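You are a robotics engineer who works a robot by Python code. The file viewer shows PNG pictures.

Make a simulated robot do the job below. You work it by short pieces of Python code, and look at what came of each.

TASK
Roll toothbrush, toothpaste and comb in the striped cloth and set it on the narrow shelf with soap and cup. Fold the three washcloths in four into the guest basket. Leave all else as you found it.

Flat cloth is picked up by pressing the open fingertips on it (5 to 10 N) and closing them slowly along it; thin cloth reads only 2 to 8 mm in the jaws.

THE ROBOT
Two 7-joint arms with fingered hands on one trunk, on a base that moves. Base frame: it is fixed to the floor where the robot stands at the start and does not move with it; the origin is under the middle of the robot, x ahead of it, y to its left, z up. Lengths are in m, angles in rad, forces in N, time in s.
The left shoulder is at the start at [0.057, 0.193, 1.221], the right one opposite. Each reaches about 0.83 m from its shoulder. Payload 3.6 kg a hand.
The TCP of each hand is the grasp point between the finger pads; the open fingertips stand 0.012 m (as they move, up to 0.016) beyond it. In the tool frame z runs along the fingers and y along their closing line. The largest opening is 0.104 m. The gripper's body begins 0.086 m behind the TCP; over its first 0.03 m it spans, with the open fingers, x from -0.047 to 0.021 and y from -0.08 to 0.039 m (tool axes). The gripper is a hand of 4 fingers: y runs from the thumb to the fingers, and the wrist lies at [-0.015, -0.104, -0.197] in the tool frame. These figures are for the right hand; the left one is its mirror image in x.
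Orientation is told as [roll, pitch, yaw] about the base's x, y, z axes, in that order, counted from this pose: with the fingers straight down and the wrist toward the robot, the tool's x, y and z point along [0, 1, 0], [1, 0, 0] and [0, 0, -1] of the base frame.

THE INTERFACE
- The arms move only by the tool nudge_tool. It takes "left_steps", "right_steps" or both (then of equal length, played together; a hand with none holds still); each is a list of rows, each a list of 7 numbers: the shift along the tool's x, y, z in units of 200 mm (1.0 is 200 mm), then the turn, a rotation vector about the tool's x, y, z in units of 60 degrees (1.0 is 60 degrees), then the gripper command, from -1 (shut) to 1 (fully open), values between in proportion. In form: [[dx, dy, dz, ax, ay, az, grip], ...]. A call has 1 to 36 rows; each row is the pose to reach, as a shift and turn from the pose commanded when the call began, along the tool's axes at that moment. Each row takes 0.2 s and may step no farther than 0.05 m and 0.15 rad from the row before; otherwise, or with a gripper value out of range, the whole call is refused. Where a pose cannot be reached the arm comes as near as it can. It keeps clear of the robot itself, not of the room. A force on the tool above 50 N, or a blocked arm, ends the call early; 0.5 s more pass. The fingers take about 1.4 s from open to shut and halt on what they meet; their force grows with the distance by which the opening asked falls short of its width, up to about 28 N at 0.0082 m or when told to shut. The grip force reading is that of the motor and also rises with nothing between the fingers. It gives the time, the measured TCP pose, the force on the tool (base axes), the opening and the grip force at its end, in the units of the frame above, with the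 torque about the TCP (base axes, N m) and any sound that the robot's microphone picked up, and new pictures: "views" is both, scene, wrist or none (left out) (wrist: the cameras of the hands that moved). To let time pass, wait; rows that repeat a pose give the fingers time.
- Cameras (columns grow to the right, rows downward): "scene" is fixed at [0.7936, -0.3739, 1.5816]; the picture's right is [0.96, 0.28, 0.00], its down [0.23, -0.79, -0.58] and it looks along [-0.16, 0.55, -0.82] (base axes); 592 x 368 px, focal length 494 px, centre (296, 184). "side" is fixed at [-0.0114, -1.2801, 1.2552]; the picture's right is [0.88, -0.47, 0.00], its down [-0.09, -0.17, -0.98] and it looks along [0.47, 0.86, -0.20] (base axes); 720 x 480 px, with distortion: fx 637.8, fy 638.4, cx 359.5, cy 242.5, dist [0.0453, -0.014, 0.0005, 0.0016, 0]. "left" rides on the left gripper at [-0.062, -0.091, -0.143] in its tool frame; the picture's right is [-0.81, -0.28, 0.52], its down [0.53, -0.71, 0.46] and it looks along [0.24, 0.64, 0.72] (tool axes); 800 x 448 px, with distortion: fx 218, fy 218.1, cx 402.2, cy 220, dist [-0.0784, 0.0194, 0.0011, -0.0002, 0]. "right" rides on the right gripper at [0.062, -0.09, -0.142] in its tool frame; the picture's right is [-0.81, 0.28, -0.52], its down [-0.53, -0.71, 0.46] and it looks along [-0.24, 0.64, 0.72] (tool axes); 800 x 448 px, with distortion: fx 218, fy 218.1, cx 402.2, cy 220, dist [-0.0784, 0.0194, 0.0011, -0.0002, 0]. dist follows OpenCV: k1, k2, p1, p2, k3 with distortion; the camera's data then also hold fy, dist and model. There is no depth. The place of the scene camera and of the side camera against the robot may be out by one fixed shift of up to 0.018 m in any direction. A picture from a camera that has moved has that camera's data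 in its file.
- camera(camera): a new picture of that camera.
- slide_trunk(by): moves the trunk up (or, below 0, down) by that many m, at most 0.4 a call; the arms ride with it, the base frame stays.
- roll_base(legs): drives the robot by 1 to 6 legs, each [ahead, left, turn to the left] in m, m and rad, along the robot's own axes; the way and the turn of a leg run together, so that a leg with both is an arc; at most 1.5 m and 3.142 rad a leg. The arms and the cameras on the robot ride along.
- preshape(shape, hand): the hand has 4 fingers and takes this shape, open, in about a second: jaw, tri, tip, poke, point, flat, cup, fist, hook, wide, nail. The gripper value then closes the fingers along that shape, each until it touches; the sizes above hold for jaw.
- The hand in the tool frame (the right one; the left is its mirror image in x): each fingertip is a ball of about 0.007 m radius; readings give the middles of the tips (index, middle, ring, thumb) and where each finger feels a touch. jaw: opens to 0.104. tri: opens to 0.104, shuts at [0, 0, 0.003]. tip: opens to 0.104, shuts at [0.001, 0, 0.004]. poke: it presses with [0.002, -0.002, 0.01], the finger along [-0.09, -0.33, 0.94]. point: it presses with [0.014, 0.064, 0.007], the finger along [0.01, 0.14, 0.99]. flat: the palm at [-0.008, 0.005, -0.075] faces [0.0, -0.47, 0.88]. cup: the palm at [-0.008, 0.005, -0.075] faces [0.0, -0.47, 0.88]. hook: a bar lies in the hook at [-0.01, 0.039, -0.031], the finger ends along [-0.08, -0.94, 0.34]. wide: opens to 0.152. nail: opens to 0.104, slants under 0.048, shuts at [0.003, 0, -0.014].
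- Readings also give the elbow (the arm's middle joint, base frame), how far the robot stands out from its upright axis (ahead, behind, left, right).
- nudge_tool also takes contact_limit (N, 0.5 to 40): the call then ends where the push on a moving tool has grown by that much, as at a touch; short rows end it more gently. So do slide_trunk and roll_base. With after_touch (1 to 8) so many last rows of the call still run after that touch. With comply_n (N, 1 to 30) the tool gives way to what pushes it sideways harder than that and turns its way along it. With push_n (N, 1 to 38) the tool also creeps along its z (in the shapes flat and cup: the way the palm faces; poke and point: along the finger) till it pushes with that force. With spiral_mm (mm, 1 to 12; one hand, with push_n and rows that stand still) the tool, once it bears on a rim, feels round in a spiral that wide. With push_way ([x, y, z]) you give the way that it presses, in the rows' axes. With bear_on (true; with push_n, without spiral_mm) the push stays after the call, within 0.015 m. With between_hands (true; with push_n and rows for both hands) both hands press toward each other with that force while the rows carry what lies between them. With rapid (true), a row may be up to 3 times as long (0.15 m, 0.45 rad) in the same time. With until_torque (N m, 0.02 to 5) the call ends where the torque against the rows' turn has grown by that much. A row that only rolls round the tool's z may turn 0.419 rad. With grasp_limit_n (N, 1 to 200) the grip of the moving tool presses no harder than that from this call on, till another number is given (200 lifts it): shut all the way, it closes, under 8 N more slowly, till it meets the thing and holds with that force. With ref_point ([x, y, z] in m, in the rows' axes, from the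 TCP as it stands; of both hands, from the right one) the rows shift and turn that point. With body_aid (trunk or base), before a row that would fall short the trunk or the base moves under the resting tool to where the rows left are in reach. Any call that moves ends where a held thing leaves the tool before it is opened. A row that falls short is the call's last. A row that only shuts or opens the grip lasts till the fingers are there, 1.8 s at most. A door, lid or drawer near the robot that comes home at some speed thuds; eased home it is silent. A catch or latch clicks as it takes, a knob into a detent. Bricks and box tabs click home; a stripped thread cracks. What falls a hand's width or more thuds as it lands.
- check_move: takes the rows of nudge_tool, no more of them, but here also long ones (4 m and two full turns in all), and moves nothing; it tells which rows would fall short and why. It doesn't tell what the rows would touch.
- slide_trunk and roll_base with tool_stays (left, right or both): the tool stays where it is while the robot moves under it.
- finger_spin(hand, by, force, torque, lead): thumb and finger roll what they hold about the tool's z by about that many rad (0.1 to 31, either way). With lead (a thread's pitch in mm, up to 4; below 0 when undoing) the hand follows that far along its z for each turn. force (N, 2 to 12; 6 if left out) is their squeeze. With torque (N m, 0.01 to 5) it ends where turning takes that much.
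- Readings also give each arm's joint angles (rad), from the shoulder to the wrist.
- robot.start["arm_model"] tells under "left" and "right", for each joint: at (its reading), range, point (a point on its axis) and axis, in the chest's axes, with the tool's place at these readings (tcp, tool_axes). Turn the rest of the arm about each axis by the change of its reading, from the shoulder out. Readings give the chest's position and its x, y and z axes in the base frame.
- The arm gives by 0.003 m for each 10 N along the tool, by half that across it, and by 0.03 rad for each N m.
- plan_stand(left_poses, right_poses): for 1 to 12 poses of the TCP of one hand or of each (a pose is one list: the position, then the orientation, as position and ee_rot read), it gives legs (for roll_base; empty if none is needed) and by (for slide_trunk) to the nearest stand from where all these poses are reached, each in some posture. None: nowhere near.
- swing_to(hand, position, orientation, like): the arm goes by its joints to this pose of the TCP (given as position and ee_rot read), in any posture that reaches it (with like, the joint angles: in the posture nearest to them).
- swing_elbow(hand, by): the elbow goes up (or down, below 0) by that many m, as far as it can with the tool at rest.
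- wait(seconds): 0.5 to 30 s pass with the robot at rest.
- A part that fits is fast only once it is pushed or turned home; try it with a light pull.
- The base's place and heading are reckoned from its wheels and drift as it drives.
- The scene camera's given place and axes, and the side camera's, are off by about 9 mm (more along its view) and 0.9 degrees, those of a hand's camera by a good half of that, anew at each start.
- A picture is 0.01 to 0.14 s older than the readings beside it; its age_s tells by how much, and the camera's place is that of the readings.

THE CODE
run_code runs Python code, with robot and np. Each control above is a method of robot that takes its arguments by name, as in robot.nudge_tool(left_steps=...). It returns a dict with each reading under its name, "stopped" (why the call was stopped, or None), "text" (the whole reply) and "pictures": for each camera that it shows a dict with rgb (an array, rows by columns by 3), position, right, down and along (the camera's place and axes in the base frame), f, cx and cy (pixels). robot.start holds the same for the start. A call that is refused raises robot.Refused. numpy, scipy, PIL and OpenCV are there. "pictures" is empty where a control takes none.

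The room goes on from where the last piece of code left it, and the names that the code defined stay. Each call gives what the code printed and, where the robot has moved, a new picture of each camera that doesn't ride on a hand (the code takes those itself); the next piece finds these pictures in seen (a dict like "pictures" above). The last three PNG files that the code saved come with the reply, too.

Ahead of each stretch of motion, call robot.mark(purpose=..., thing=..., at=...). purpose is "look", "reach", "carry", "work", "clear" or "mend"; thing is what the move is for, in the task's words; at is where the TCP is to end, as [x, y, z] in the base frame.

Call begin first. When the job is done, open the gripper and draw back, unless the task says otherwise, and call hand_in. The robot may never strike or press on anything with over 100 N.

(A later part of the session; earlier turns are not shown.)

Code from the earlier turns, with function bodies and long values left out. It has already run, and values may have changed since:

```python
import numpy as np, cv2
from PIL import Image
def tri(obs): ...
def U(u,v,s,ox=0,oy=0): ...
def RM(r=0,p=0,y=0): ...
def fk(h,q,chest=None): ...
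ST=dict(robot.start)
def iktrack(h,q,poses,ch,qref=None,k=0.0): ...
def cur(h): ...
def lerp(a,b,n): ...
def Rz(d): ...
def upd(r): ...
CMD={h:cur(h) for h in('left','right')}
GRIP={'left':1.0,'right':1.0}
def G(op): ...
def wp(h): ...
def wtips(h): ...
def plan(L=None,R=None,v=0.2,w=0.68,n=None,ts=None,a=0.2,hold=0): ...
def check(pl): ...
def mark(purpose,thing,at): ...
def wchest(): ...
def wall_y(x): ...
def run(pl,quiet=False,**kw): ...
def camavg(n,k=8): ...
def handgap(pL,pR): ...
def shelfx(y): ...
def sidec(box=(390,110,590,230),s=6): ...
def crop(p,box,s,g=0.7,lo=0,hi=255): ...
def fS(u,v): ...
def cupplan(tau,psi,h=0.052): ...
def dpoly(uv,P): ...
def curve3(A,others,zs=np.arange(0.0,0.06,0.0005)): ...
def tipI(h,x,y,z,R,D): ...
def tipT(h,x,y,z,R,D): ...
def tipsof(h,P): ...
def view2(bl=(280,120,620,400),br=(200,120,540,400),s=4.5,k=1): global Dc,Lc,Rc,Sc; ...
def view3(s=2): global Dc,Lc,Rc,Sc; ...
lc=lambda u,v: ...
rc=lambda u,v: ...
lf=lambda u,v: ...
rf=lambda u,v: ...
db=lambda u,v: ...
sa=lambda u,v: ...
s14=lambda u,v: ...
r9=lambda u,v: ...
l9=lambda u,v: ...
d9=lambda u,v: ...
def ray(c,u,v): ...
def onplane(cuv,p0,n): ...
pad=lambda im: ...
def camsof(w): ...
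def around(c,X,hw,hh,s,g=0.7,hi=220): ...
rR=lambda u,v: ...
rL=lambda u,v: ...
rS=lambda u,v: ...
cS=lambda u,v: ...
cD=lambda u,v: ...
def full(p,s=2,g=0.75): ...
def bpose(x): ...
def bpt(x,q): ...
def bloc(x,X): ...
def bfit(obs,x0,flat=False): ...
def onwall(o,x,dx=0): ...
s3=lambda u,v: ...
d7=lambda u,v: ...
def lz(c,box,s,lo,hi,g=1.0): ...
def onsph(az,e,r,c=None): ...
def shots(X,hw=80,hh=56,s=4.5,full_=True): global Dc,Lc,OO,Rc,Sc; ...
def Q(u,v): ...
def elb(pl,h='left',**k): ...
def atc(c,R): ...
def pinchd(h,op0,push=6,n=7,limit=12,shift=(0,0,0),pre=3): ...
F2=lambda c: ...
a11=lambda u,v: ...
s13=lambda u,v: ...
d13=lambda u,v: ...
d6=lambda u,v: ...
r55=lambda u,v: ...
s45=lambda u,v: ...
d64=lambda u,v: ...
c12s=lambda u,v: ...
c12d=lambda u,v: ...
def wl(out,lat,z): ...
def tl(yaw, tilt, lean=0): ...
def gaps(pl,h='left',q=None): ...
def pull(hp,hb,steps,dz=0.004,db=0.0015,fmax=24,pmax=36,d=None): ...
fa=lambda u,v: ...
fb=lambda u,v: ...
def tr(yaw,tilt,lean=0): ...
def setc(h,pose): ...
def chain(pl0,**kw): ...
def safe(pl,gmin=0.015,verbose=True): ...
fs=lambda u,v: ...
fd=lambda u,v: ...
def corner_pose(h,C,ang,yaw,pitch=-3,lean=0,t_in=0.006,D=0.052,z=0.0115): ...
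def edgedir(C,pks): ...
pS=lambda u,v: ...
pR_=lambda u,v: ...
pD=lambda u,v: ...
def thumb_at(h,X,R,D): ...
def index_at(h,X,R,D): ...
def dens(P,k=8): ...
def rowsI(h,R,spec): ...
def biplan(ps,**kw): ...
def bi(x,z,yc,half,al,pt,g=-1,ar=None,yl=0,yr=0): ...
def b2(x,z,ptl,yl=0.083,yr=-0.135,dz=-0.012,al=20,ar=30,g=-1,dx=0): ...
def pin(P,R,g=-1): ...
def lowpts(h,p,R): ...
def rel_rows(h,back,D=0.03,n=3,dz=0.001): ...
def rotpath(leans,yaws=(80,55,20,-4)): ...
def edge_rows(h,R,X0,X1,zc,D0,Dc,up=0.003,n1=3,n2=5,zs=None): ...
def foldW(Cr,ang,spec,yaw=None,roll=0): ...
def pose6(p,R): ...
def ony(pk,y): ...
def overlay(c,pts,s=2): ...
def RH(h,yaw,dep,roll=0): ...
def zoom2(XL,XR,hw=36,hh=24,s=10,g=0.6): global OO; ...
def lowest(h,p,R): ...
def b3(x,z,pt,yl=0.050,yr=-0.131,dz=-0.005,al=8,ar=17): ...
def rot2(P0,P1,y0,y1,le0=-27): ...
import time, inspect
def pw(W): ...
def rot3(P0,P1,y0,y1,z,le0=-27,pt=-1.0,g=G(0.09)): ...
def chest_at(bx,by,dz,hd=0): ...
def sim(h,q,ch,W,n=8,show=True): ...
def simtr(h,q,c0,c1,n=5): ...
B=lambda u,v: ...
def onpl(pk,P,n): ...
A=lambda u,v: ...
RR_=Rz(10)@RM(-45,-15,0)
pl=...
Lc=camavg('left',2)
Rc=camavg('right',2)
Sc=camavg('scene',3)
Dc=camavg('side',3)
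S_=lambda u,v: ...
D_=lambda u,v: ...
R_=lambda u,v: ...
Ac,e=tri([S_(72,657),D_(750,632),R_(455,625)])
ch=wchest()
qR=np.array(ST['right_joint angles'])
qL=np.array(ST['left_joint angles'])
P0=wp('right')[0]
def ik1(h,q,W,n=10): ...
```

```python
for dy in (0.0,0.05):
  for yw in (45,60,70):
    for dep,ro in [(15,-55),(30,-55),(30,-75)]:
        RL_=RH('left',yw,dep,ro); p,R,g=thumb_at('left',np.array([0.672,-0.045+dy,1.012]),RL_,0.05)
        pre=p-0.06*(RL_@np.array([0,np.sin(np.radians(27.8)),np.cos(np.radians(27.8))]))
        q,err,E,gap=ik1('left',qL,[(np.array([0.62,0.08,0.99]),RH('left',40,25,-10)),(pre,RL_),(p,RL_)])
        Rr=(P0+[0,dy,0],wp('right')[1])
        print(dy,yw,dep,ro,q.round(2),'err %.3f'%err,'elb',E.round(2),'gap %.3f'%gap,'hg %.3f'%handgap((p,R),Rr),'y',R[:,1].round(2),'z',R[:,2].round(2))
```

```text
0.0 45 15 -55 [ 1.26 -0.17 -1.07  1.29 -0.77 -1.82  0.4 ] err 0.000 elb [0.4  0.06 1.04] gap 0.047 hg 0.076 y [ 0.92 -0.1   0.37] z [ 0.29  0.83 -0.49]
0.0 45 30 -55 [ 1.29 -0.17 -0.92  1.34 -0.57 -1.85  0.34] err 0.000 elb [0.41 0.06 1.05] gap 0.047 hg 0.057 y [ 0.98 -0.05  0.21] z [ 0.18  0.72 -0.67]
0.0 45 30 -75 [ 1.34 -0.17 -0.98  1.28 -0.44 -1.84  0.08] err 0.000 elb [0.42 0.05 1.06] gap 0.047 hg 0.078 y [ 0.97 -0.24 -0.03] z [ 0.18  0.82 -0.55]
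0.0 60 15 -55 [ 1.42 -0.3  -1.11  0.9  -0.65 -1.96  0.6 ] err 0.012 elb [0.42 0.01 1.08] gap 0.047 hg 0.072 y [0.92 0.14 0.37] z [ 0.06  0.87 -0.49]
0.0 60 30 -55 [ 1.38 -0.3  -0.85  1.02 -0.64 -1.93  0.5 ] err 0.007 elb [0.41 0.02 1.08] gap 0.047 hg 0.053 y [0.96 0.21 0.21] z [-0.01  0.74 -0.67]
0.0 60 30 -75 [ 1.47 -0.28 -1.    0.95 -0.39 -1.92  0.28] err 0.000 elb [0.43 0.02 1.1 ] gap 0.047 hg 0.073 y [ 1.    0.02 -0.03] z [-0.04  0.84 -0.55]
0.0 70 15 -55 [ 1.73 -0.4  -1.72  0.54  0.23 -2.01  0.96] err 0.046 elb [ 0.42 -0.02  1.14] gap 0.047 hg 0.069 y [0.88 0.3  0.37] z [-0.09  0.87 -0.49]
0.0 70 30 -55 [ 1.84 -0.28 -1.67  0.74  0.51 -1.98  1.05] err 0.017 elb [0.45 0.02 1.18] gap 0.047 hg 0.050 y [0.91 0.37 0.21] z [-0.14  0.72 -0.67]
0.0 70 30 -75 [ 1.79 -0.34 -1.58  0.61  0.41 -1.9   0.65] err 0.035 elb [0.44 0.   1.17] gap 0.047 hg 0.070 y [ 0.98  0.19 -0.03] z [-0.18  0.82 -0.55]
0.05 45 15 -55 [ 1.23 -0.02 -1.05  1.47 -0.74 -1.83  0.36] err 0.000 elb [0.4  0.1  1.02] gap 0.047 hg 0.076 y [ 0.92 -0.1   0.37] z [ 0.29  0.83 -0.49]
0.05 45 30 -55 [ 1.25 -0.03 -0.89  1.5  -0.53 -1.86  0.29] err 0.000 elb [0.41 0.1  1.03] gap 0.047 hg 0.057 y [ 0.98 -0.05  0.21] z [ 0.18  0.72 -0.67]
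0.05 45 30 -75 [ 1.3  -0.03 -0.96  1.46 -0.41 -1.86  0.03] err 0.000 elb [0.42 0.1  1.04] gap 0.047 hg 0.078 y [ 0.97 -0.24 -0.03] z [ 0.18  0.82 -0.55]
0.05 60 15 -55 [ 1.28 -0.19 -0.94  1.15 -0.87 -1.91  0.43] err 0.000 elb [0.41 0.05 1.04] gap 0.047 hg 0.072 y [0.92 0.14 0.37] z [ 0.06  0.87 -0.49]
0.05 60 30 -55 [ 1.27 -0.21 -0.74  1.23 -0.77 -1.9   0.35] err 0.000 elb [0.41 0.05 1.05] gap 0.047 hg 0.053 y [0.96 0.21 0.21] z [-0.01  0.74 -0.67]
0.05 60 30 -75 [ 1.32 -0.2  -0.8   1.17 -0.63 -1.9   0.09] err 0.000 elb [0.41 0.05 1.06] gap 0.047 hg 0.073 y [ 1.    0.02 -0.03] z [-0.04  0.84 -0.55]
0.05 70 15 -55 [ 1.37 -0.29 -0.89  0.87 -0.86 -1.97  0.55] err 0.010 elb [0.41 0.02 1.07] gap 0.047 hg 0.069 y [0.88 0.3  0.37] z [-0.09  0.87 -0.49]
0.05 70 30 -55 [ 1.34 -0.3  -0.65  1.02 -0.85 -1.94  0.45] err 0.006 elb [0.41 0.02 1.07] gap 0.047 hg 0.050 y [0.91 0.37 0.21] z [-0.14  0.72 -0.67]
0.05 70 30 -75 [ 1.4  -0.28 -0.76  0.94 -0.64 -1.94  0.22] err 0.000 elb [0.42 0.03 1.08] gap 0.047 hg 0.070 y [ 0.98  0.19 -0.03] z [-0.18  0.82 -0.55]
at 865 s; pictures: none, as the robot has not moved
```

```python
for dy in (0.0,0.05):
  for yw in (45,55,65):
    for dep,ro in [(10,55),(25,55),(25,75)]:
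        RL_=RH('left',yw,dep,ro); p,R,g=thumb_at('left',np.array([0.672,-0.045+dy,1.012]),RL_,0.05)
        pre=p-0.06*(RL_@np.array([0,np.sin(np.radians(27.8)),np.cos(np.radians(27.8))]))
        q,err,E,gap=ik1('left',qL,[(np.array([0.62,0.08,0.99]),RH('left',35,25,35)),(pre,RL_),(p,RL_)])
        Rr=(P0+[0,dy,0],wp('right')[1])
        print(dy,yw,dep,ro,q.round(2),'err %.3f'%err,'elb',E.round(2),'gap %.3f'%gap,'hg %.3f'%handgap((p,R),Rr),'y',R[:,1].round(2),'z',R[:,2].round(2))
```

```text
0.0 45 10 55 [ 0.86 -0.28 -0.74  1.43 -1.43 -1.75  2.14] err 0.000 elb [0.31 0.03 0.97] gap 0.053 hg 0.116 y [-0.13  0.9   0.42] z [ 0.85  0.31 -0.42]
0.0 45 25 55 [ 0.91 -0.32 -0.66  1.52 -1.23 -1.84  2.  ] err 0.000 elb [0.32 0.02 0.98] gap 0.053 hg 0.100 y [-0.06  0.96  0.26] z [ 0.76  0.22 -0.62]
0.0 45 25 75 [ 0.9  -0.32 -0.67  1.5  -1.2  -1.88  2.38] err 0.000 elb [0.32 0.02 0.98] gap 0.053 hg 0.108 y [-0.24  0.97  0.01] z [ 0.85  0.21 -0.48]
0.0 55 10 55 [ 0.98 -0.34 -0.76  1.22 -1.41 -1.95  2.23] err 0.014 elb [0.34 0.01 1.  ] gap 0.053 hg 0.117 y [-0.28  0.86  0.42] z [ 0.79  0.46 -0.42]
0.0 55 25 55 [ 1.   -0.38 -0.65  1.33 -1.26 -1.98  2.12] err 0.029 elb [0.34 0.   1.  ] gap 0.053 hg 0.101 y [-0.23  0.94  0.26] z [ 0.71  0.34 -0.62]
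0.0 55 25 75 [ 0.98 -0.4  -0.63  1.3  -1.24 -2.    2.51] err 0.036 elb [ 0.34 -0.    1.  ] gap 0.053 hg 0.105 y [-0.4   0.92  0.01] z [ 0.8   0.36 -0.48]
0.0 65 10 55 [ 1.02 -0.4  -0.67  1.09 -1.48 -2.01  2.29] err 0.056 elb [ 0.34 -0.01  1.01] gap 0.053 hg 0.116 y [-0.43  0.8   0.42] z [ 0.69  0.59 -0.42]
0.0 65 25 55 [ 1.02 -0.4  -0.59  1.24 -1.32 -2.01  2.21] err 0.067 elb [ 0.35 -0.    1.01] gap 0.053 hg 0.101 y [-0.39  0.88  0.26] z [ 0.64  0.46 -0.62]
0.0 65 25 75 [ 0.99 -0.4  -0.58  1.24 -1.28 -2.01  2.6 ] err 0.075 elb [ 0.34 -0.    1.  ] gap 0.053 hg 0.102 y [-0.55  0.83  0.01] z [ 0.73  0.49 -0.48]
0.05 45 10 55 [ 0.81 -0.17 -0.69  1.59 -1.39 -1.7   2.08] err 0.000 elb [0.3  0.06 0.95] gap 0.053 hg 0.116 y [-0.13  0.9   0.42] z [ 0.85  0.31 -0.42]
0.05 45 25 55 [ 0.84 -0.25 -0.57  1.67 -1.23 -1.76  1.9 ] err 0.000 elb [0.31 0.04 0.96] gap 0.053 hg 0.100 y [-0.06  0.96  0.26] z [ 0.76  0.22 -0.62]
0.05 45 25 75 [ 0.8  -0.3  -0.53  1.65 -1.26 -1.75  2.26] err 0.000 elb [0.3  0.03 0.96] gap 0.053 hg 0.108 y [-0.24  0.97  0.01] z [ 0.85  0.21 -0.48]
0.05 55 10 55 [ 0.88 -0.26 -0.66  1.41 -1.48 -1.84  2.15] err 0.000 elb [0.32 0.03 0.97] gap 0.053 hg 0.117 y [-0.28  0.86  0.42] z [ 0.79  0.46 -0.42]
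0.05 55 25 55 [ 0.92 -0.31 -0.56  1.5  -1.31 -1.9   2.01] err 0.000 elb [0.33 0.02 0.98] gap 0.053 hg 0.101 y [-0.23  0.94  0.26] z [ 0.71  0.34 -0.62]
0.05 55 25 75 [ 0.9  -0.33 -0.56  1.48 -1.29 -1.92  2.39] err 0.006 elb [0.32 0.02 0.98] gap 0.053 hg 0.105 y [-0.4   0.92  0.01] z [ 0.8   0.36 -0.48]
0.05 65 10 55 [ 0.98 -0.36 -0.6   1.19 -1.53 -1.97  2.24] err 0.022 elb [0.34 0.01 1.  ] gap 0.053 hg 0.116 y [-0.43  0.8   0.42] z [ 0.69  0.59 -0.42]
0.05 65 25 55 [ 1.   -0.39 -0.5   1.31 -1.38 -2.    2.13] err 0.036 elb [ 0.34 -0.    1.01] gap 0.053 hg 0.101 y [-0.39  0.88  0.26] z [ 0.64  0.46 -0.62]
0.05 65 25 75 [ 0.98 -0.4  -0.49  1.3  -1.36 -2.01  2.52] err 0.044 elb [ 0.34 -0.    1.  ] gap 0.053 hg 0.102 y [-0.55  0.83  0.01] z [ 0.73  0.49 -0.48]
at 865 s; pictures: none, as the robot has not moved
```

```python
for P in [(0.62,-0.07,1.15),(0.66,-0.09,1.15),(0.66,-0.06,1.13),(0.68,-0.10,1.14)]:
    for yw,ro,pt in [(-60,0,-10),(-60,-15,0),(-75,0,0),(-90,5,5),(-90,15,-5)]:
        q,err,E,_=ik1('right',qR,[(np.array([0.70,-0.06,1.17]),Rz(-25)@RM(-18,-12,0)),(np.array(P),Rz(yw)@RM(ro,pt,0))]); print('R',P,yw,ro,pt,q.round(2),'%.3f'%err,E.round(2))
```

```text
R (0.62, -0.07, 1.15) -60 0 -10 [ 2.43  0.02 -1.81  1.45  1.47 -2.01  2.29] 0.000 [ 0.45 -0.23  1.36]
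R (0.62, -0.07, 1.15) -60 -15 0 [ 2.44 -0.07 -1.9   1.12  1.69 -2.01  1.96] 0.000 [ 0.44 -0.2   1.35]
R (0.62, -0.07, 1.15) -75 0 0 [ 2.42  0.02 -1.81  1.28  1.66 -2.01  2.42] 0.000 [ 0.45 -0.23  1.35]
R (0.62, -0.07, 1.15) -90 5 5 [ 2.41  0.04 -1.79  1.25  1.74 -2.01  2.69] 0.000 [ 0.45 -0.24  1.35]
R (0.62, -0.07, 1.15) -90 15 -5 [ 2.47 -0.04 -1.9   1.34  1.68 -2.01  2.83] 0.000 [ 0.44 -0.21  1.36]
R (0.66, -0.09, 1.15) -60 0 -10 [ 2.35  0.05 -1.77  1.33  1.32 -2.01  2.14] 0.000 [ 0.46 -0.24  1.33]
R (0.66, -0.09, 1.15) -60 -15 0 [ 2.37 -0.08 -1.88  0.93  1.55 -2.01  1.79] 0.000 [ 0.45 -0.2   1.33]
R (0.66, -0.09, 1.15) -75 0 0 [ 2.36  0.02 -1.79  1.12  1.53 -2.01  2.26] 0.000 [ 0.45 -0.23  1.34]
R (0.66, -0.09, 1.15) -90 5 5 [ 2.36  0.03 -1.79  1.08  1.63 -2.01  2.53] 0.000 [ 0.45 -0.23  1.34]
R (0.66, -0.09, 1.15) -90 15 -5 [ 2.41 -0.02 -1.89  1.21  1.55 -2.01  2.68] 0.000 [ 0.45 -0.22  1.35]
R (0.66, -0.06, 1.13) -60 0 -10 [ 2.3  -0.04 -1.76  1.24  1.29 -2.01  2.16] 0.000 [ 0.46 -0.21  1.32]
R (0.66, -0.06, 1.13) -60 -15 0 [ 2.31 -0.18 -1.86  0.82  1.51 -2.01  1.79] 0.000 [ 0.45 -0.17  1.32]
R (0.66, -0.06, 1.13) -75 0 0 [ 2.31 -0.07 -1.77  1.03  1.5  -2.01  2.27] 0.000 [ 0.46 -0.2   1.32]
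R (0.66, -0.06, 1.13) -90 5 5 [ 2.31 -0.06 -1.77  1.    1.6  -2.01  2.55] 0.000 [ 0.46 -0.21  1.32]
R (0.66, -0.06, 1.13) -90 15 -5 [ 2.35 -0.11 -1.88  1.11  1.53 -2.01  2.7 ] 0.000 [ 0.45 -0.19  1.33]
R (0.68, -0.1, 1.14) -60 0 -10 [ 2.28  0.06 -1.73  1.27  1.21 -2.01  2.07] 0.000 [ 0.46 -0.24  1.32]
R (0.68, -0.1, 1.14) -60 -15 0 [ 2.3  -0.09 -1.82  0.83  1.43 -2.01  1.71] 0.000 [ 0.46 -0.2   1.32]
R (0.68, -0.1, 1.14) -75 0 0 [ 2.3   0.02 -1.75  1.04  1.43 -2.01  2.18] 0.000 [ 0.46 -0.23  1.32]
R (0.68, -0.1, 1.14) -90 5 5 [ 2.31  0.02 -1.76  1.    1.54 -2.01  2.45] 0.000 [ 0.46 -0.23  1.32]
R (0.68, -0.1, 1.14) -90 15 -5 [ 2.34 -0.01 -1.86  1.14  1.45 -2.01  2.62] 0.000 [ 0.46 -0.22  1.33]
at 865 s; pictures: none, as the robot has not moved
```

```python
for P in [(0.68,-0.09,1.135),(0.70,-0.09,1.12)]:
    for yw,ro,pt in [(-60,5,5),(-70,10,10),(-80,15,10),(-80,5,15),(-60,15,-5)]:
        W=[(np.array([0.715,-0.06,1.165]),Rz(-22)@RM(-18,-6,0),-1),(np.array(P),Rz(yw)@RM(ro,pt,0),-1)]
        q,err,E,_=ik1('right',qR,W); print('R',P,yw,ro,pt,q.round(2),'%.3f'%err,E.round(2))
        pl=plan(R=W,v=0.14,w=0.6); check(pl)
for yw,dep,ro in [(25,15,55),(25,25,55),(35,20,45)]:
    RL_=RH('left',yw,dep,ro); p,R,g=thumb_at('left',np.array([0.635,-0.03,0.955]),RL_,0.05)
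    q,err,E,gap=ik1('left',qL,[(np.array([0.60,0.08,0.99]),RH('left',25,25,45)),(p,RL_)])
    print(yw,dep,ro,q.round(2),'err %.3f'%err,E.round(2),'gap %.3f'%gap,lowpts('left',p,R),R[:,1].round(2))
```

```text
R (0.68, -0.09, 1.135) -60 5 5 [ 2.13  0.17 -1.43  1.31  1.14 -2.01  2.07] 0.000 [ 0.47 -0.28  1.28]
check 16 rows: every row is in reach
R (0.68, -0.09, 1.135) -70 10 10 [ 2.12  0.2  -1.4   1.32  1.19 -2.01  2.29] 0.000 [ 0.47 -0.29  1.27]
check 20 rows: every row is in reach
R (0.68, -0.09, 1.135) -80 15 10 [ 2.15  0.19 -1.47  1.34  1.23 -2.01  2.53] 0.000 [ 0.47 -0.28  1.28]
check 23 rows: every row is in reach
R (0.68, -0.09, 1.135) -80 5 15 [ 2.16  0.15 -1.46  1.15  1.35 -2.01  2.35] 0.000 [ 0.47 -0.27  1.29]
check 22 rows: every row is in reach
R (0.68, -0.09, 1.135) -60 15 -5 [ 2.13  0.21 -1.5   1.53  0.99 -2.01  2.25] 0.000 [ 0.47 -0.29  1.27]
check 18 rows: every row is in reach
R (0.7, -0.09, 1.12) -60 5 5 [ 2.05  0.13 -1.35  1.21  1.   -2.01  1.98] 0.000 [ 0.47 -0.27  1.25]
check 16 rows: every row is in reach
R (0.7, -0.09, 1.12) -70 10 10 [ 2.04  0.16 -1.33  1.23  1.06 -2.01  2.2 ] 0.000 [ 0.47 -0.27  1.25]
check 20 rows: every row is in reach
R (0.7, -0.09, 1.12) -80 15 10 [ 2.07  0.15 -1.4   1.25  1.11 -2.01  2.45] 0.000 [ 0.47 -0.27  1.26]
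check 23 rows: every row is in reach
R (0.7, -0.09, 1.12) -80 5 15 [ 2.09  0.1  -1.38  1.04  1.22 -2.01  2.26] 0.000 [ 0.47 -0.26  1.27]
check 22 rows: every row is in reach
R (0.7, -0.09, 1.12) -60 15 -5 [ 2.03  0.19 -1.42  1.45  0.85 -2.01  2.16] 0.000 [ 0.47 -0.28  1.25]
check 18 rows: every row is in reach
25 15 55 [ 0.55 -0.08 -0.7   1.83 -1.26 -1.39  2.03] err 0.000 [0.23 0.09 0.92] gap 0.051 (array([0.968, 0.948, 0.938, 0.986, 0.955, 0.958, 0.952, 1.021, 0.951]), array([0.65, 0.63, 0.63, 0.62, 0.58, 0.56, 0.51, 0.52, 0.44])) [0.22 0.9  0.37]
25 25 55 [ 0.57 -0.14 -0.64  1.88 -1.1  -1.46  1.86] err 0.000 [0.24 0.07 0.93] gap 0.051 (array([0.961, 0.943, 0.94 , 0.983, 0.965, 0.967, 0.974, 1.044, 0.986]), array([0.65, 0.63, 0.63, 0.63, 0.59, 0.57, 0.51, 0.54, 0.45])) [0.27 0.93 0.26]
35 20 45 [ 0.63 -0.18 -0.7   1.73 -1.29 -1.57  1.85] err 0.000 [0.25 0.06 0.93] gap 0.051 (array([0.972, 0.956, 0.937, 0.995, 0.96 , 0.972, 0.968, 1.027, 0.974]), array([0.65, 0.63, 0.63, 0.62, 0.59, 0.56, 0.52, 0.55, 0.46])) [0.18 0.89 0.43]
at 865 s; pictures: scene, side
```

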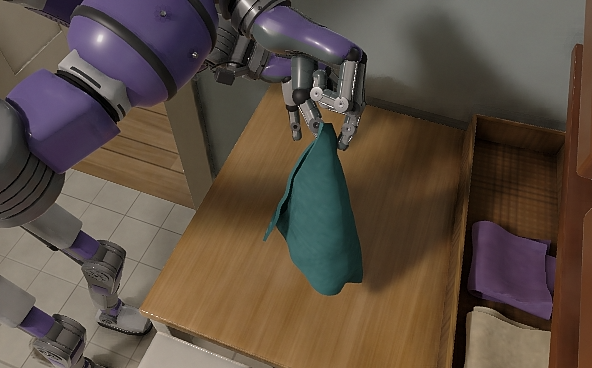

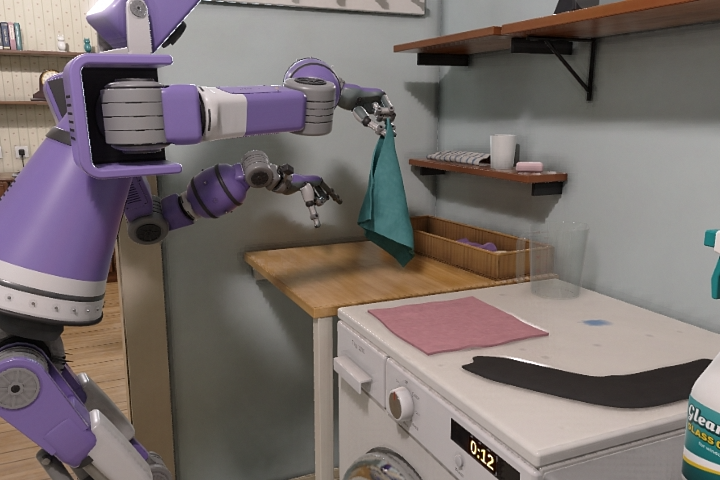

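```python
done=False
for P,yw,ro,pt in [((0.675,-0.075,1.17),-72,0,0),((0.675,-0.08,1.16),-72,5,3),((0.68,-0.085,1.15),-72,5,5)]:
    W=[(np.array([0.712,-0.055,1.18]),Rz(-26)@RM(-20,-8,0),-1),(np.array(P),Rz(yw)@RM(ro,pt,0),-1)]
    pl=plan(R=W,v=0.14,w=0.55)
    if safe(pl) and check(pl): done=True; break
if done:
    mark('work','teal washcloth: turn its next corner toward the left hand',W[-1][0])
    r=run(pl)
    shots(np.array([0.66,-0.04,0.99]),120,80,3)
```

```text
rows 19 handgap mm [ 80  85  93 104 116 127 139 149 160 168 167 165 163 162 161 160 160 160
 160]
  right err 0.0001 q4 0.89..1.16 q6 -2.01..-1.83 elbow end [ 0.45  -0.206  1.338] zmin 1.239 
  safe: True
check 19 rows: every row is in reach
t 869.3 stopped: None
  r [ 0.6772 -0.075   1.17  ] rpy [ -0.2  -0.1 -72. ] F [0.8, 0.5, -0.1] op 0.005 gf 11.8 elb [ 0.451 -0.206  1.337] q [ 2.36 -0.06 -1.76  0.95  1.46 -2.01  2.1 ]
  | right joints allow a turn about the tool's z of: [0.349, -3.316]
at 870 s; pictures: scene, side, c.png, a.png, b.png
```

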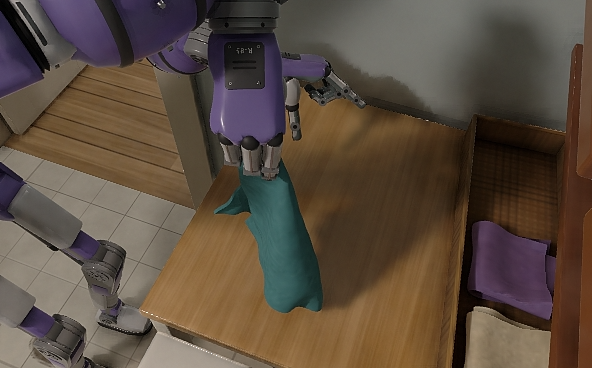

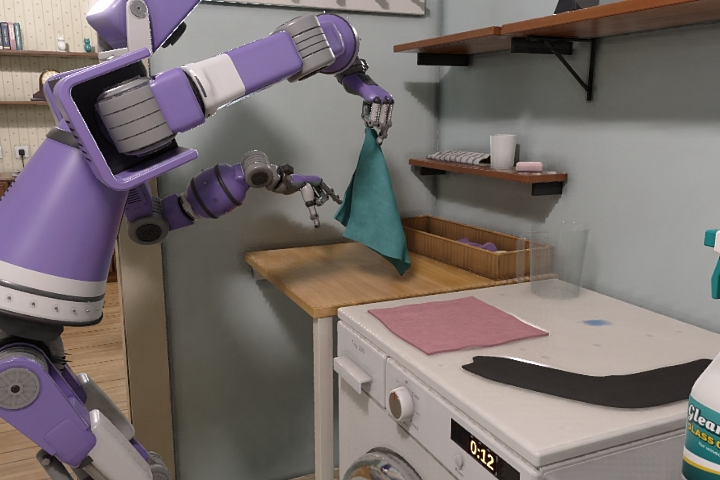

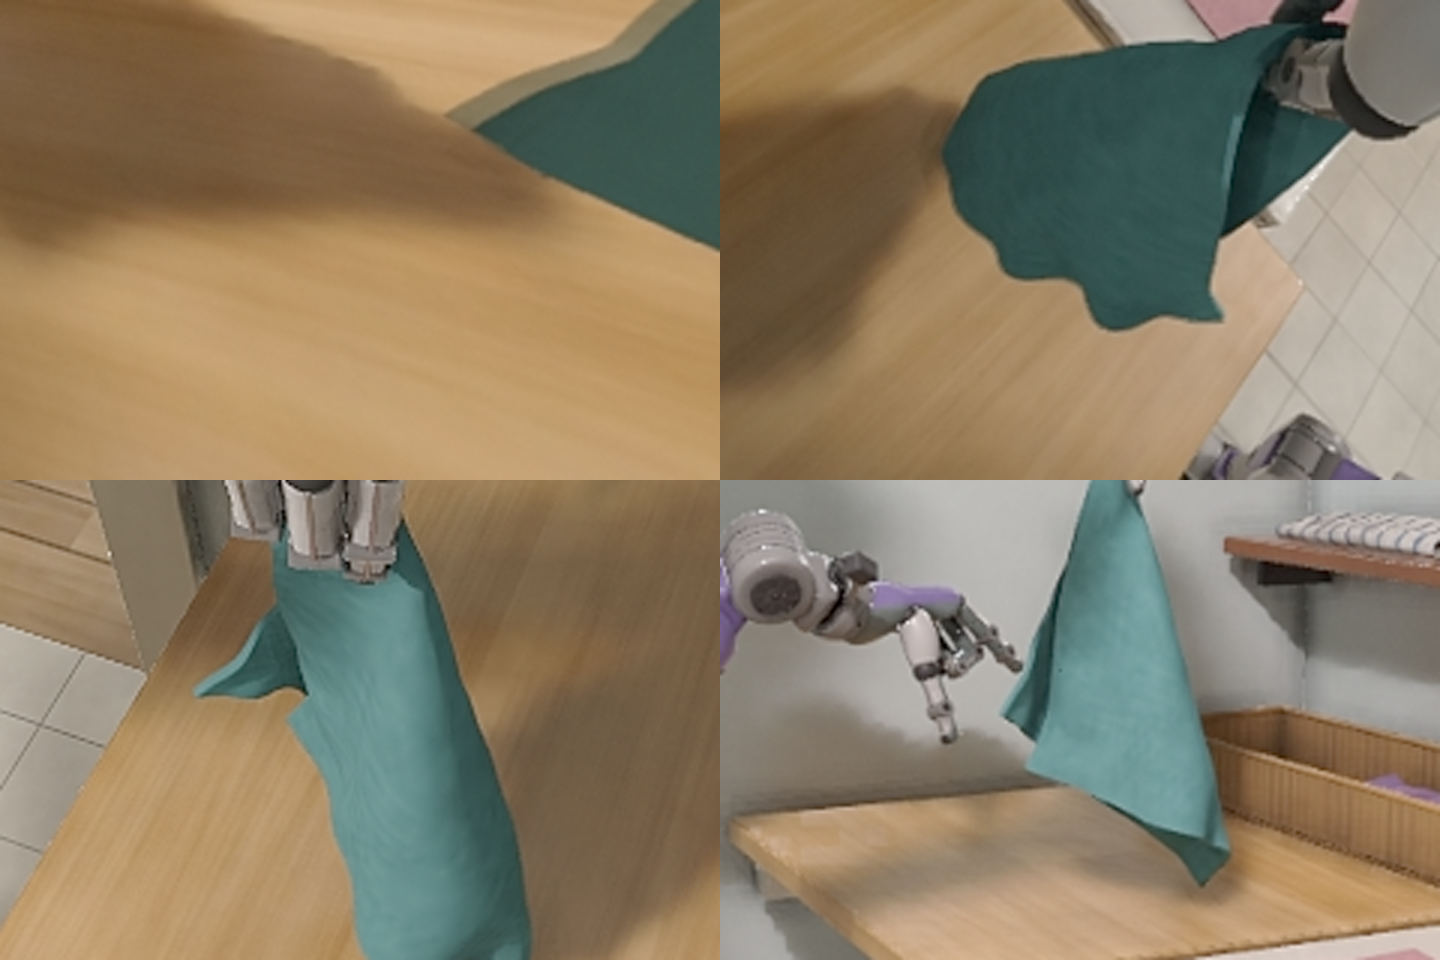

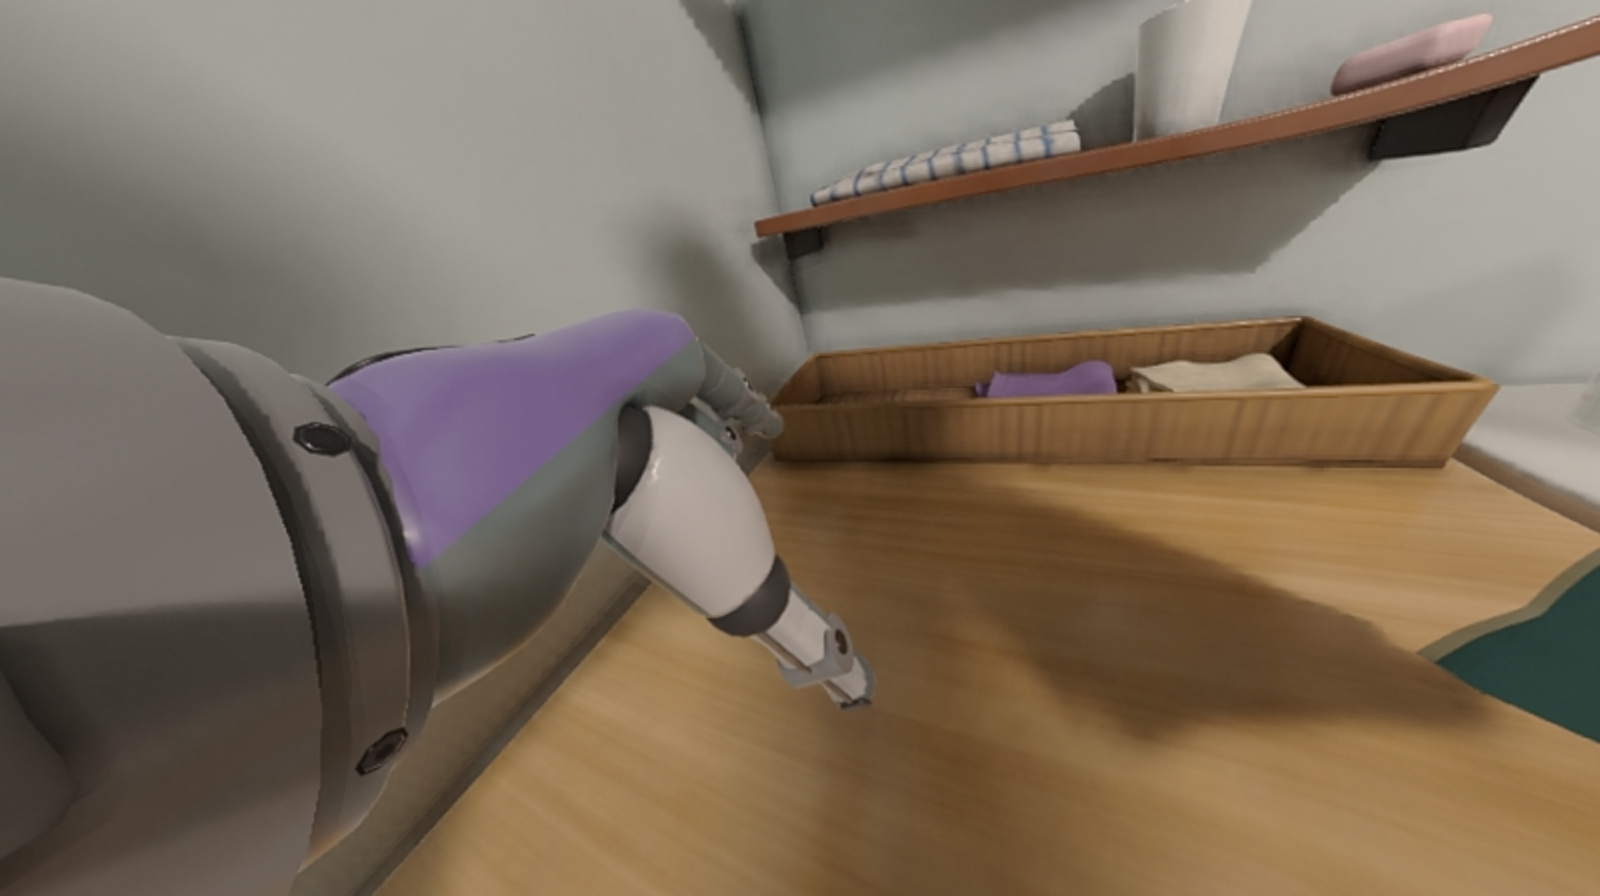

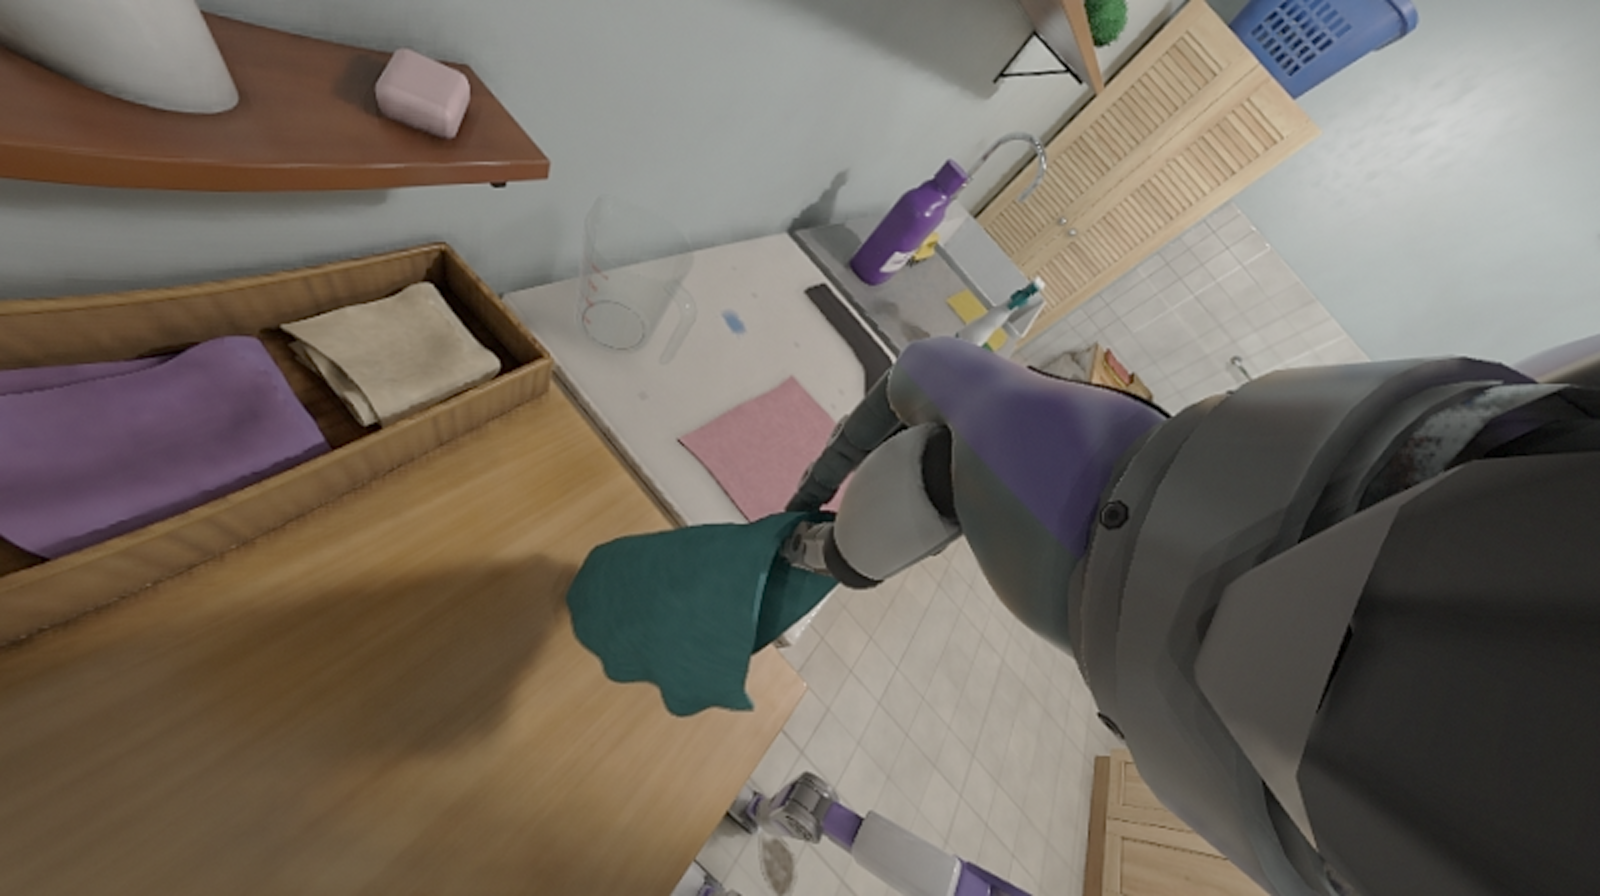

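```python
time.sleep(2.0)
shots(np.array([0.62,-0.03,0.99]),54,36,6.6,full_=False)
```

```text
at 871 s; pictures: c.png
```

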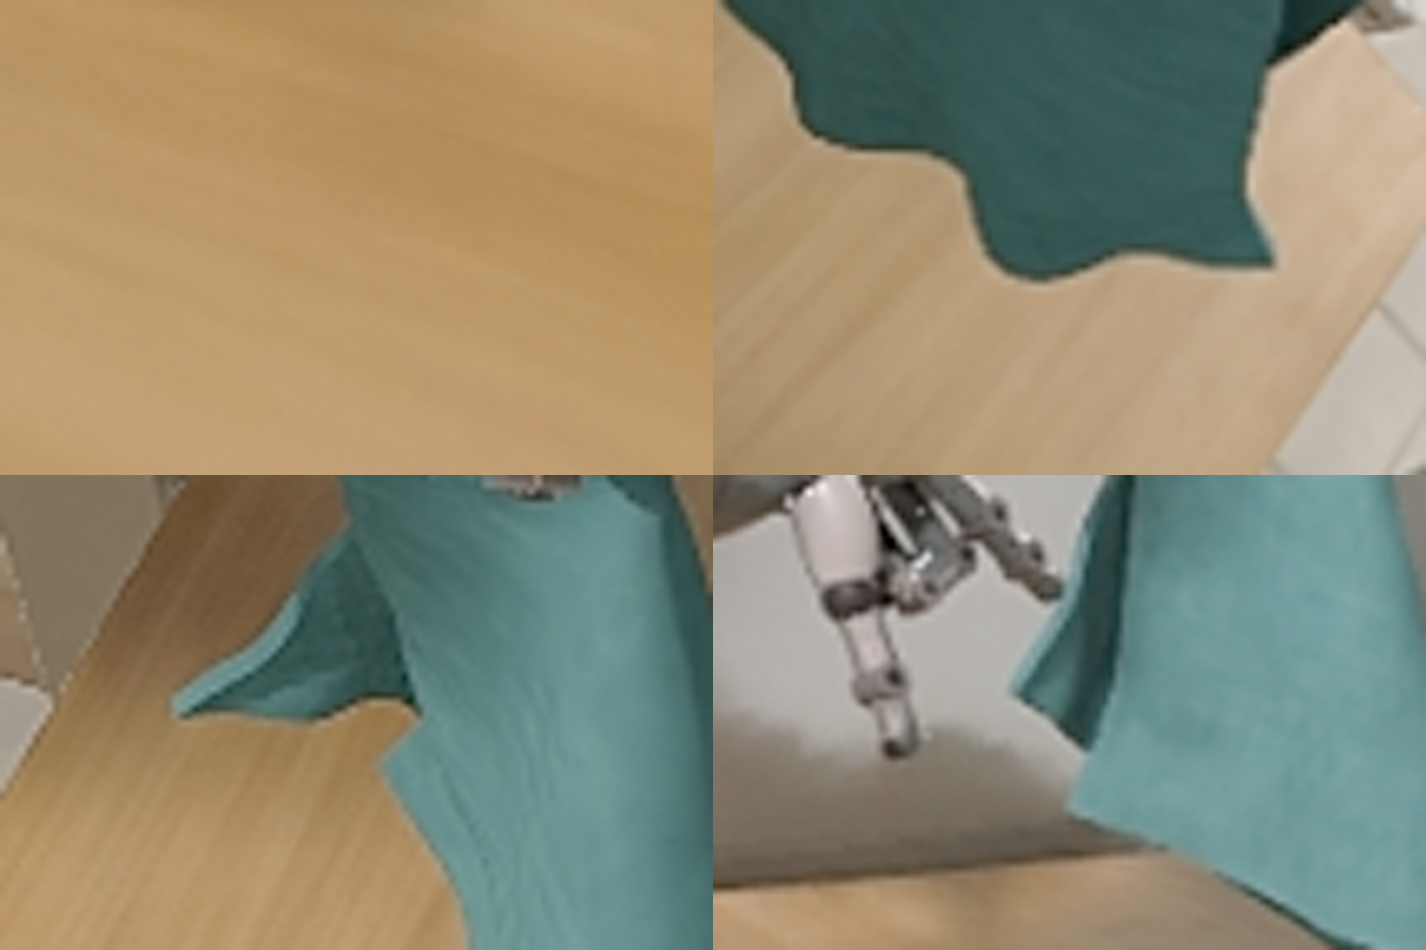

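```python
Ac,e=tri([Q(175,712),Q(1012,692),Q(1277,266)]); print('A',Ac.round(4),e)
print('D',tri([Q(382,766),Q(1067,808)]))
def match(pk,poly):
    hs=dens(poly); c=[tri([pk,Q(*p)]) for p in hs]; i=int(np.argmin([x[1][0] for x in c])); return c[i][0].round(4),c[i][1],hs[i].round()
for uv in [(1258,225),(1246,190),(1255,130),(1266,75)]: print('BA',uv,match(Q(*uv),[(1012,692),(1040,640),(1068,590),(1080,530),(1105,480)]),match(Q(*uv),[(175,705),(225,670),(275,635),(300,590),(345,525)]))
for uv in [(1210,265),(1140,253),(1040,281)]: print('AC',uv,match(Q(*uv),[(175,715),(240,717),(305,722),(345,708),(385,698),(420,712)]))
```

```text
A [ 0.587  -0.0491  1.0052] [1.1, 0.7, 1.0]
D (array([ 0.61942959, -0.02286697,  0.95867944]), [0.5, 0.5])
BA (1258, 225) (array([ 0.6037, -0.0466,  1.0282]), [0.2, 0.2], array([1054.,  615.])) (array([ 0.6055, -0.0454,  1.0326]), [0.1, 0.1], array([250., 652.]))
BA (1246, 190) (array([ 0.6214, -0.0395,  1.0625]), [0.0, 0.0], array([1092.,  505.])) (array([ 0.6219, -0.0391,  1.064 ]), [0.0, 0.0], array([322., 558.]))
BA (1255, 130) (array([ 0.6255, -0.0445,  1.0686]), [2.9, 2.9], array([1102.,  486.])) (array([ 0.6297, -0.0425,  1.0789]), [1.7, 1.7], array([339., 533.]))
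BA (1266, 75) (array([ 0.6264, -0.0507,  1.0689]), [6.5, 6.5], array([1102.,  486.])) (array([ 0.6341, -0.0477,  1.0866]), [3.5, 3.5], array([339., 533.]))
AC (1210, 265) (array([ 0.597 , -0.0426,  0.9996]), [0.4, 0.4], array([232., 717.]))
AC (1140, 253) (array([ 0.6096, -0.0362,  0.994 ]), [0.2, 0.2], array([305., 722.]))
AC (1040, 281) (array([ 0.6204, -0.0214,  0.9852]), [0.0, 0.0], array([380., 699.]))
at 871 s; pictures: none, as the robot has not moved
```

```python
for uv in [(1100,735),(1115,690),(1125,600)]: print('BD',uv,match(Q(*uv),[(382,766),(418,722),(412,690),(400,630),(375,575),(350,525)]))
eBA=np.array([0.57,0.1,0.81]); eAC=np.array([0.80,0.46,-0.39]); PA=Ac+0.017*eBA+0.019*eAC; print(PA)
ap=np.array([0.87,0.42,-0.15]); ap/=np.linalg.norm(ap)
for yw,dep,ro in [(45,12,60),(42,10,62),(38,10,60)]:
    RL_=RH('left',yw,dep,ro)
    W=[(np.array([0.60,0.10,1.0]),RH('left',32,25,35),G(0.06)),(PA-0.085*ap+[0,0.035,0.005],RH('left',yw-6,dep+4,ro-6),G(0.046)),pin(PA-0.05*ap,RL_,G(0.042))]
    pl=plan(L=W,v=0.16); pl2=chain(pl,L=[pin(PA,RL_,G(0.04))],v=0.06)
    if safe(pl2) and check(pl2): break
print(yw,dep,ro,RL_[:,1].round(2),RL_[:,2].round(2))
ix=np.array([x[0]+x[1]@[0,((x[2]+1)*0.052+0.0145)/2,0.003] for x in pl['left']]); th=np.array([x[0]+x[1]@[0,-((x[2]+1)*0.052+0.0145)/2,0.003] for x in pl['left']]); print(np.c_[th,ix].round(3))
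```

```text
BD (1100, 735) (array([ 0.6271, -0.0333,  0.9844]), [0.0, 0.0], array([391., 755.]))
BD (1115, 690) (array([ 0.6337, -0.0319,  0.9988]), [0.2, 0.2], array([418., 722.]))
BD (1125, 600) (array([ 0.6351, -0.0363,  1.0296]), [0.1, 0.1], array([406., 660.]))
[ 0.61188792 -0.03864884  1.01153061]
rows 23 handgap mm [158 152 142 133 128 127 131 139 154 162 162 159 158 155 152 149 149 147
 143 140 137 129 125]
  left err 0.0002 q4 1.57..2.23 q6 -1.92..-1.17 elbow end [0.272 0.019 0.952] zmin 0.919 wall gap elbow 0.042 wrist 0.142
  safe: False
rows 23 handgap mm [158 151 142 132 126 126 130 141 156 164 162 158 157 155 151 149 148 147
 143 140 138 135 134]
  left err 0.0002 q4 1.61..2.23 q6 -1.87..-1.17 elbow end [0.266 0.03  0.946] zmin 0.918 wall gap elbow 0.042 wrist 0.142
  safe: False
rows 23 handgap mm [158 151 141 130 125 124 130 142 159 164 160 156 154 152 148 146 145 144
 141 138 136 132 131]
  left err 0.0002 q4 1.69..2.22 q6 -1.82..-1.17 elbow end [0.261 0.043 0.939] zmin 0.917 wall gap elbow 0.042 wrist 0.142
  safe: True
check 23 rows: every row is in reach
38 10 60 [-0.05  0.93  0.35] [ 0.9   0.19 -0.38]
[[ 0.643  0.157  0.952  0.733  0.218  0.996]
 [ 0.639  0.15   0.954  0.721  0.213  0.998]
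 [ 0.631  0.138  0.958  0.701  0.204  1.   ]
 [ 0.621  0.122  0.964  0.676  0.189  1.003]
 [ 0.611  0.106  0.969  0.653  0.171  1.007]
 [ 0.601  0.089  0.975  0.633  0.152  1.011]
 [ 0.59   0.071  0.98   0.616  0.132  1.015]
 [ 0.578  0.05   0.986  0.6    0.109  1.02 ]
 [ 0.566  0.025  0.994  0.584  0.083  1.025]
 [ 0.554 -0.003  1.001  0.569  0.055  1.031]
 [ 0.543 -0.029  1.008  0.556  0.028  1.036]
 [ 0.537 -0.051  1.014  0.547  0.005  1.039]
 [ 0.535 -0.067  1.016  0.542 -0.012  1.04 ]
 [ 0.543 -0.078  1.015  0.546 -0.024  1.038]
 [ 0.556 -0.084  1.013  0.555 -0.03   1.034]
 [ 0.564 -0.086  1.011  0.562 -0.033  1.031]
 [ 0.567 -0.087  1.01   0.564 -0.034  1.03 ]]
at 871 s; pictures: scene, side
```

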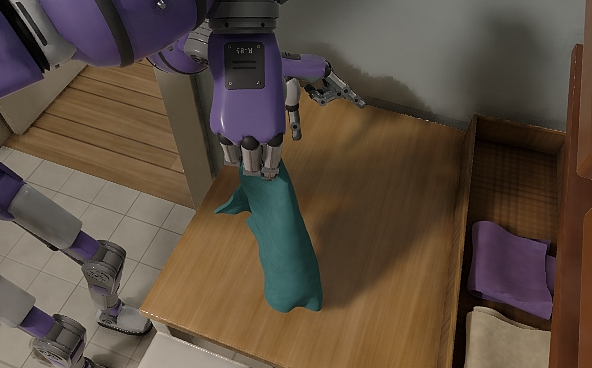

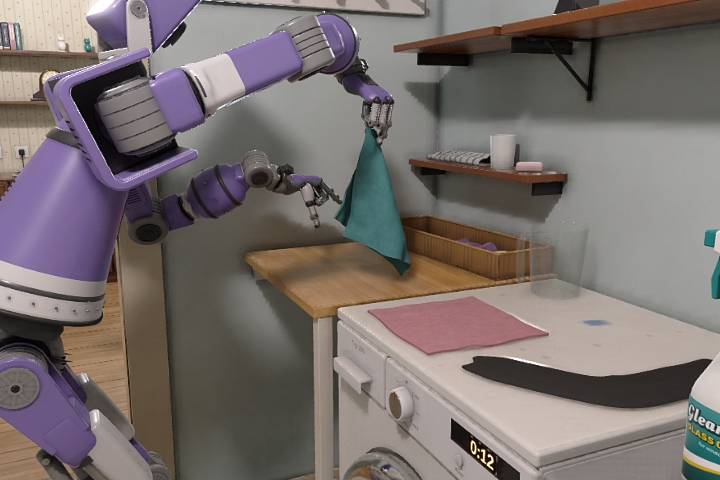

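```python
mark('reach','teal washcloth, second corner',pin(PA,RL_)[0])
r=run(pl); print(wtips('left').round(4))
shots(np.array([0.595,-0.045,1.01]),54,36,6.6,full_=False)
```

```text
t 874.4 stopped: None
  l [ 0.5633 -0.0618  1.0221] rpy [-66.  -20.8  93.2] F [0.1, 0.2, 1.3] op 0.0422 gf 0.0 elb [0.284 0.057 0.942] q [ 0.76 -0.16 -1.1   1.74 -1.42 -2.01  2.13]
  | left joints allow a turn about the tool's z of: [5.76, -0.524]
[[ 0.5659 -0.0353  1.03  ]
 [ 0.5177 -0.0731  1.0313]
 [ 0.5029 -0.0721  1.0184]
 [ 0.5675 -0.0885  1.0107]]
at 874 s; pictures: scene, side, c.png
```

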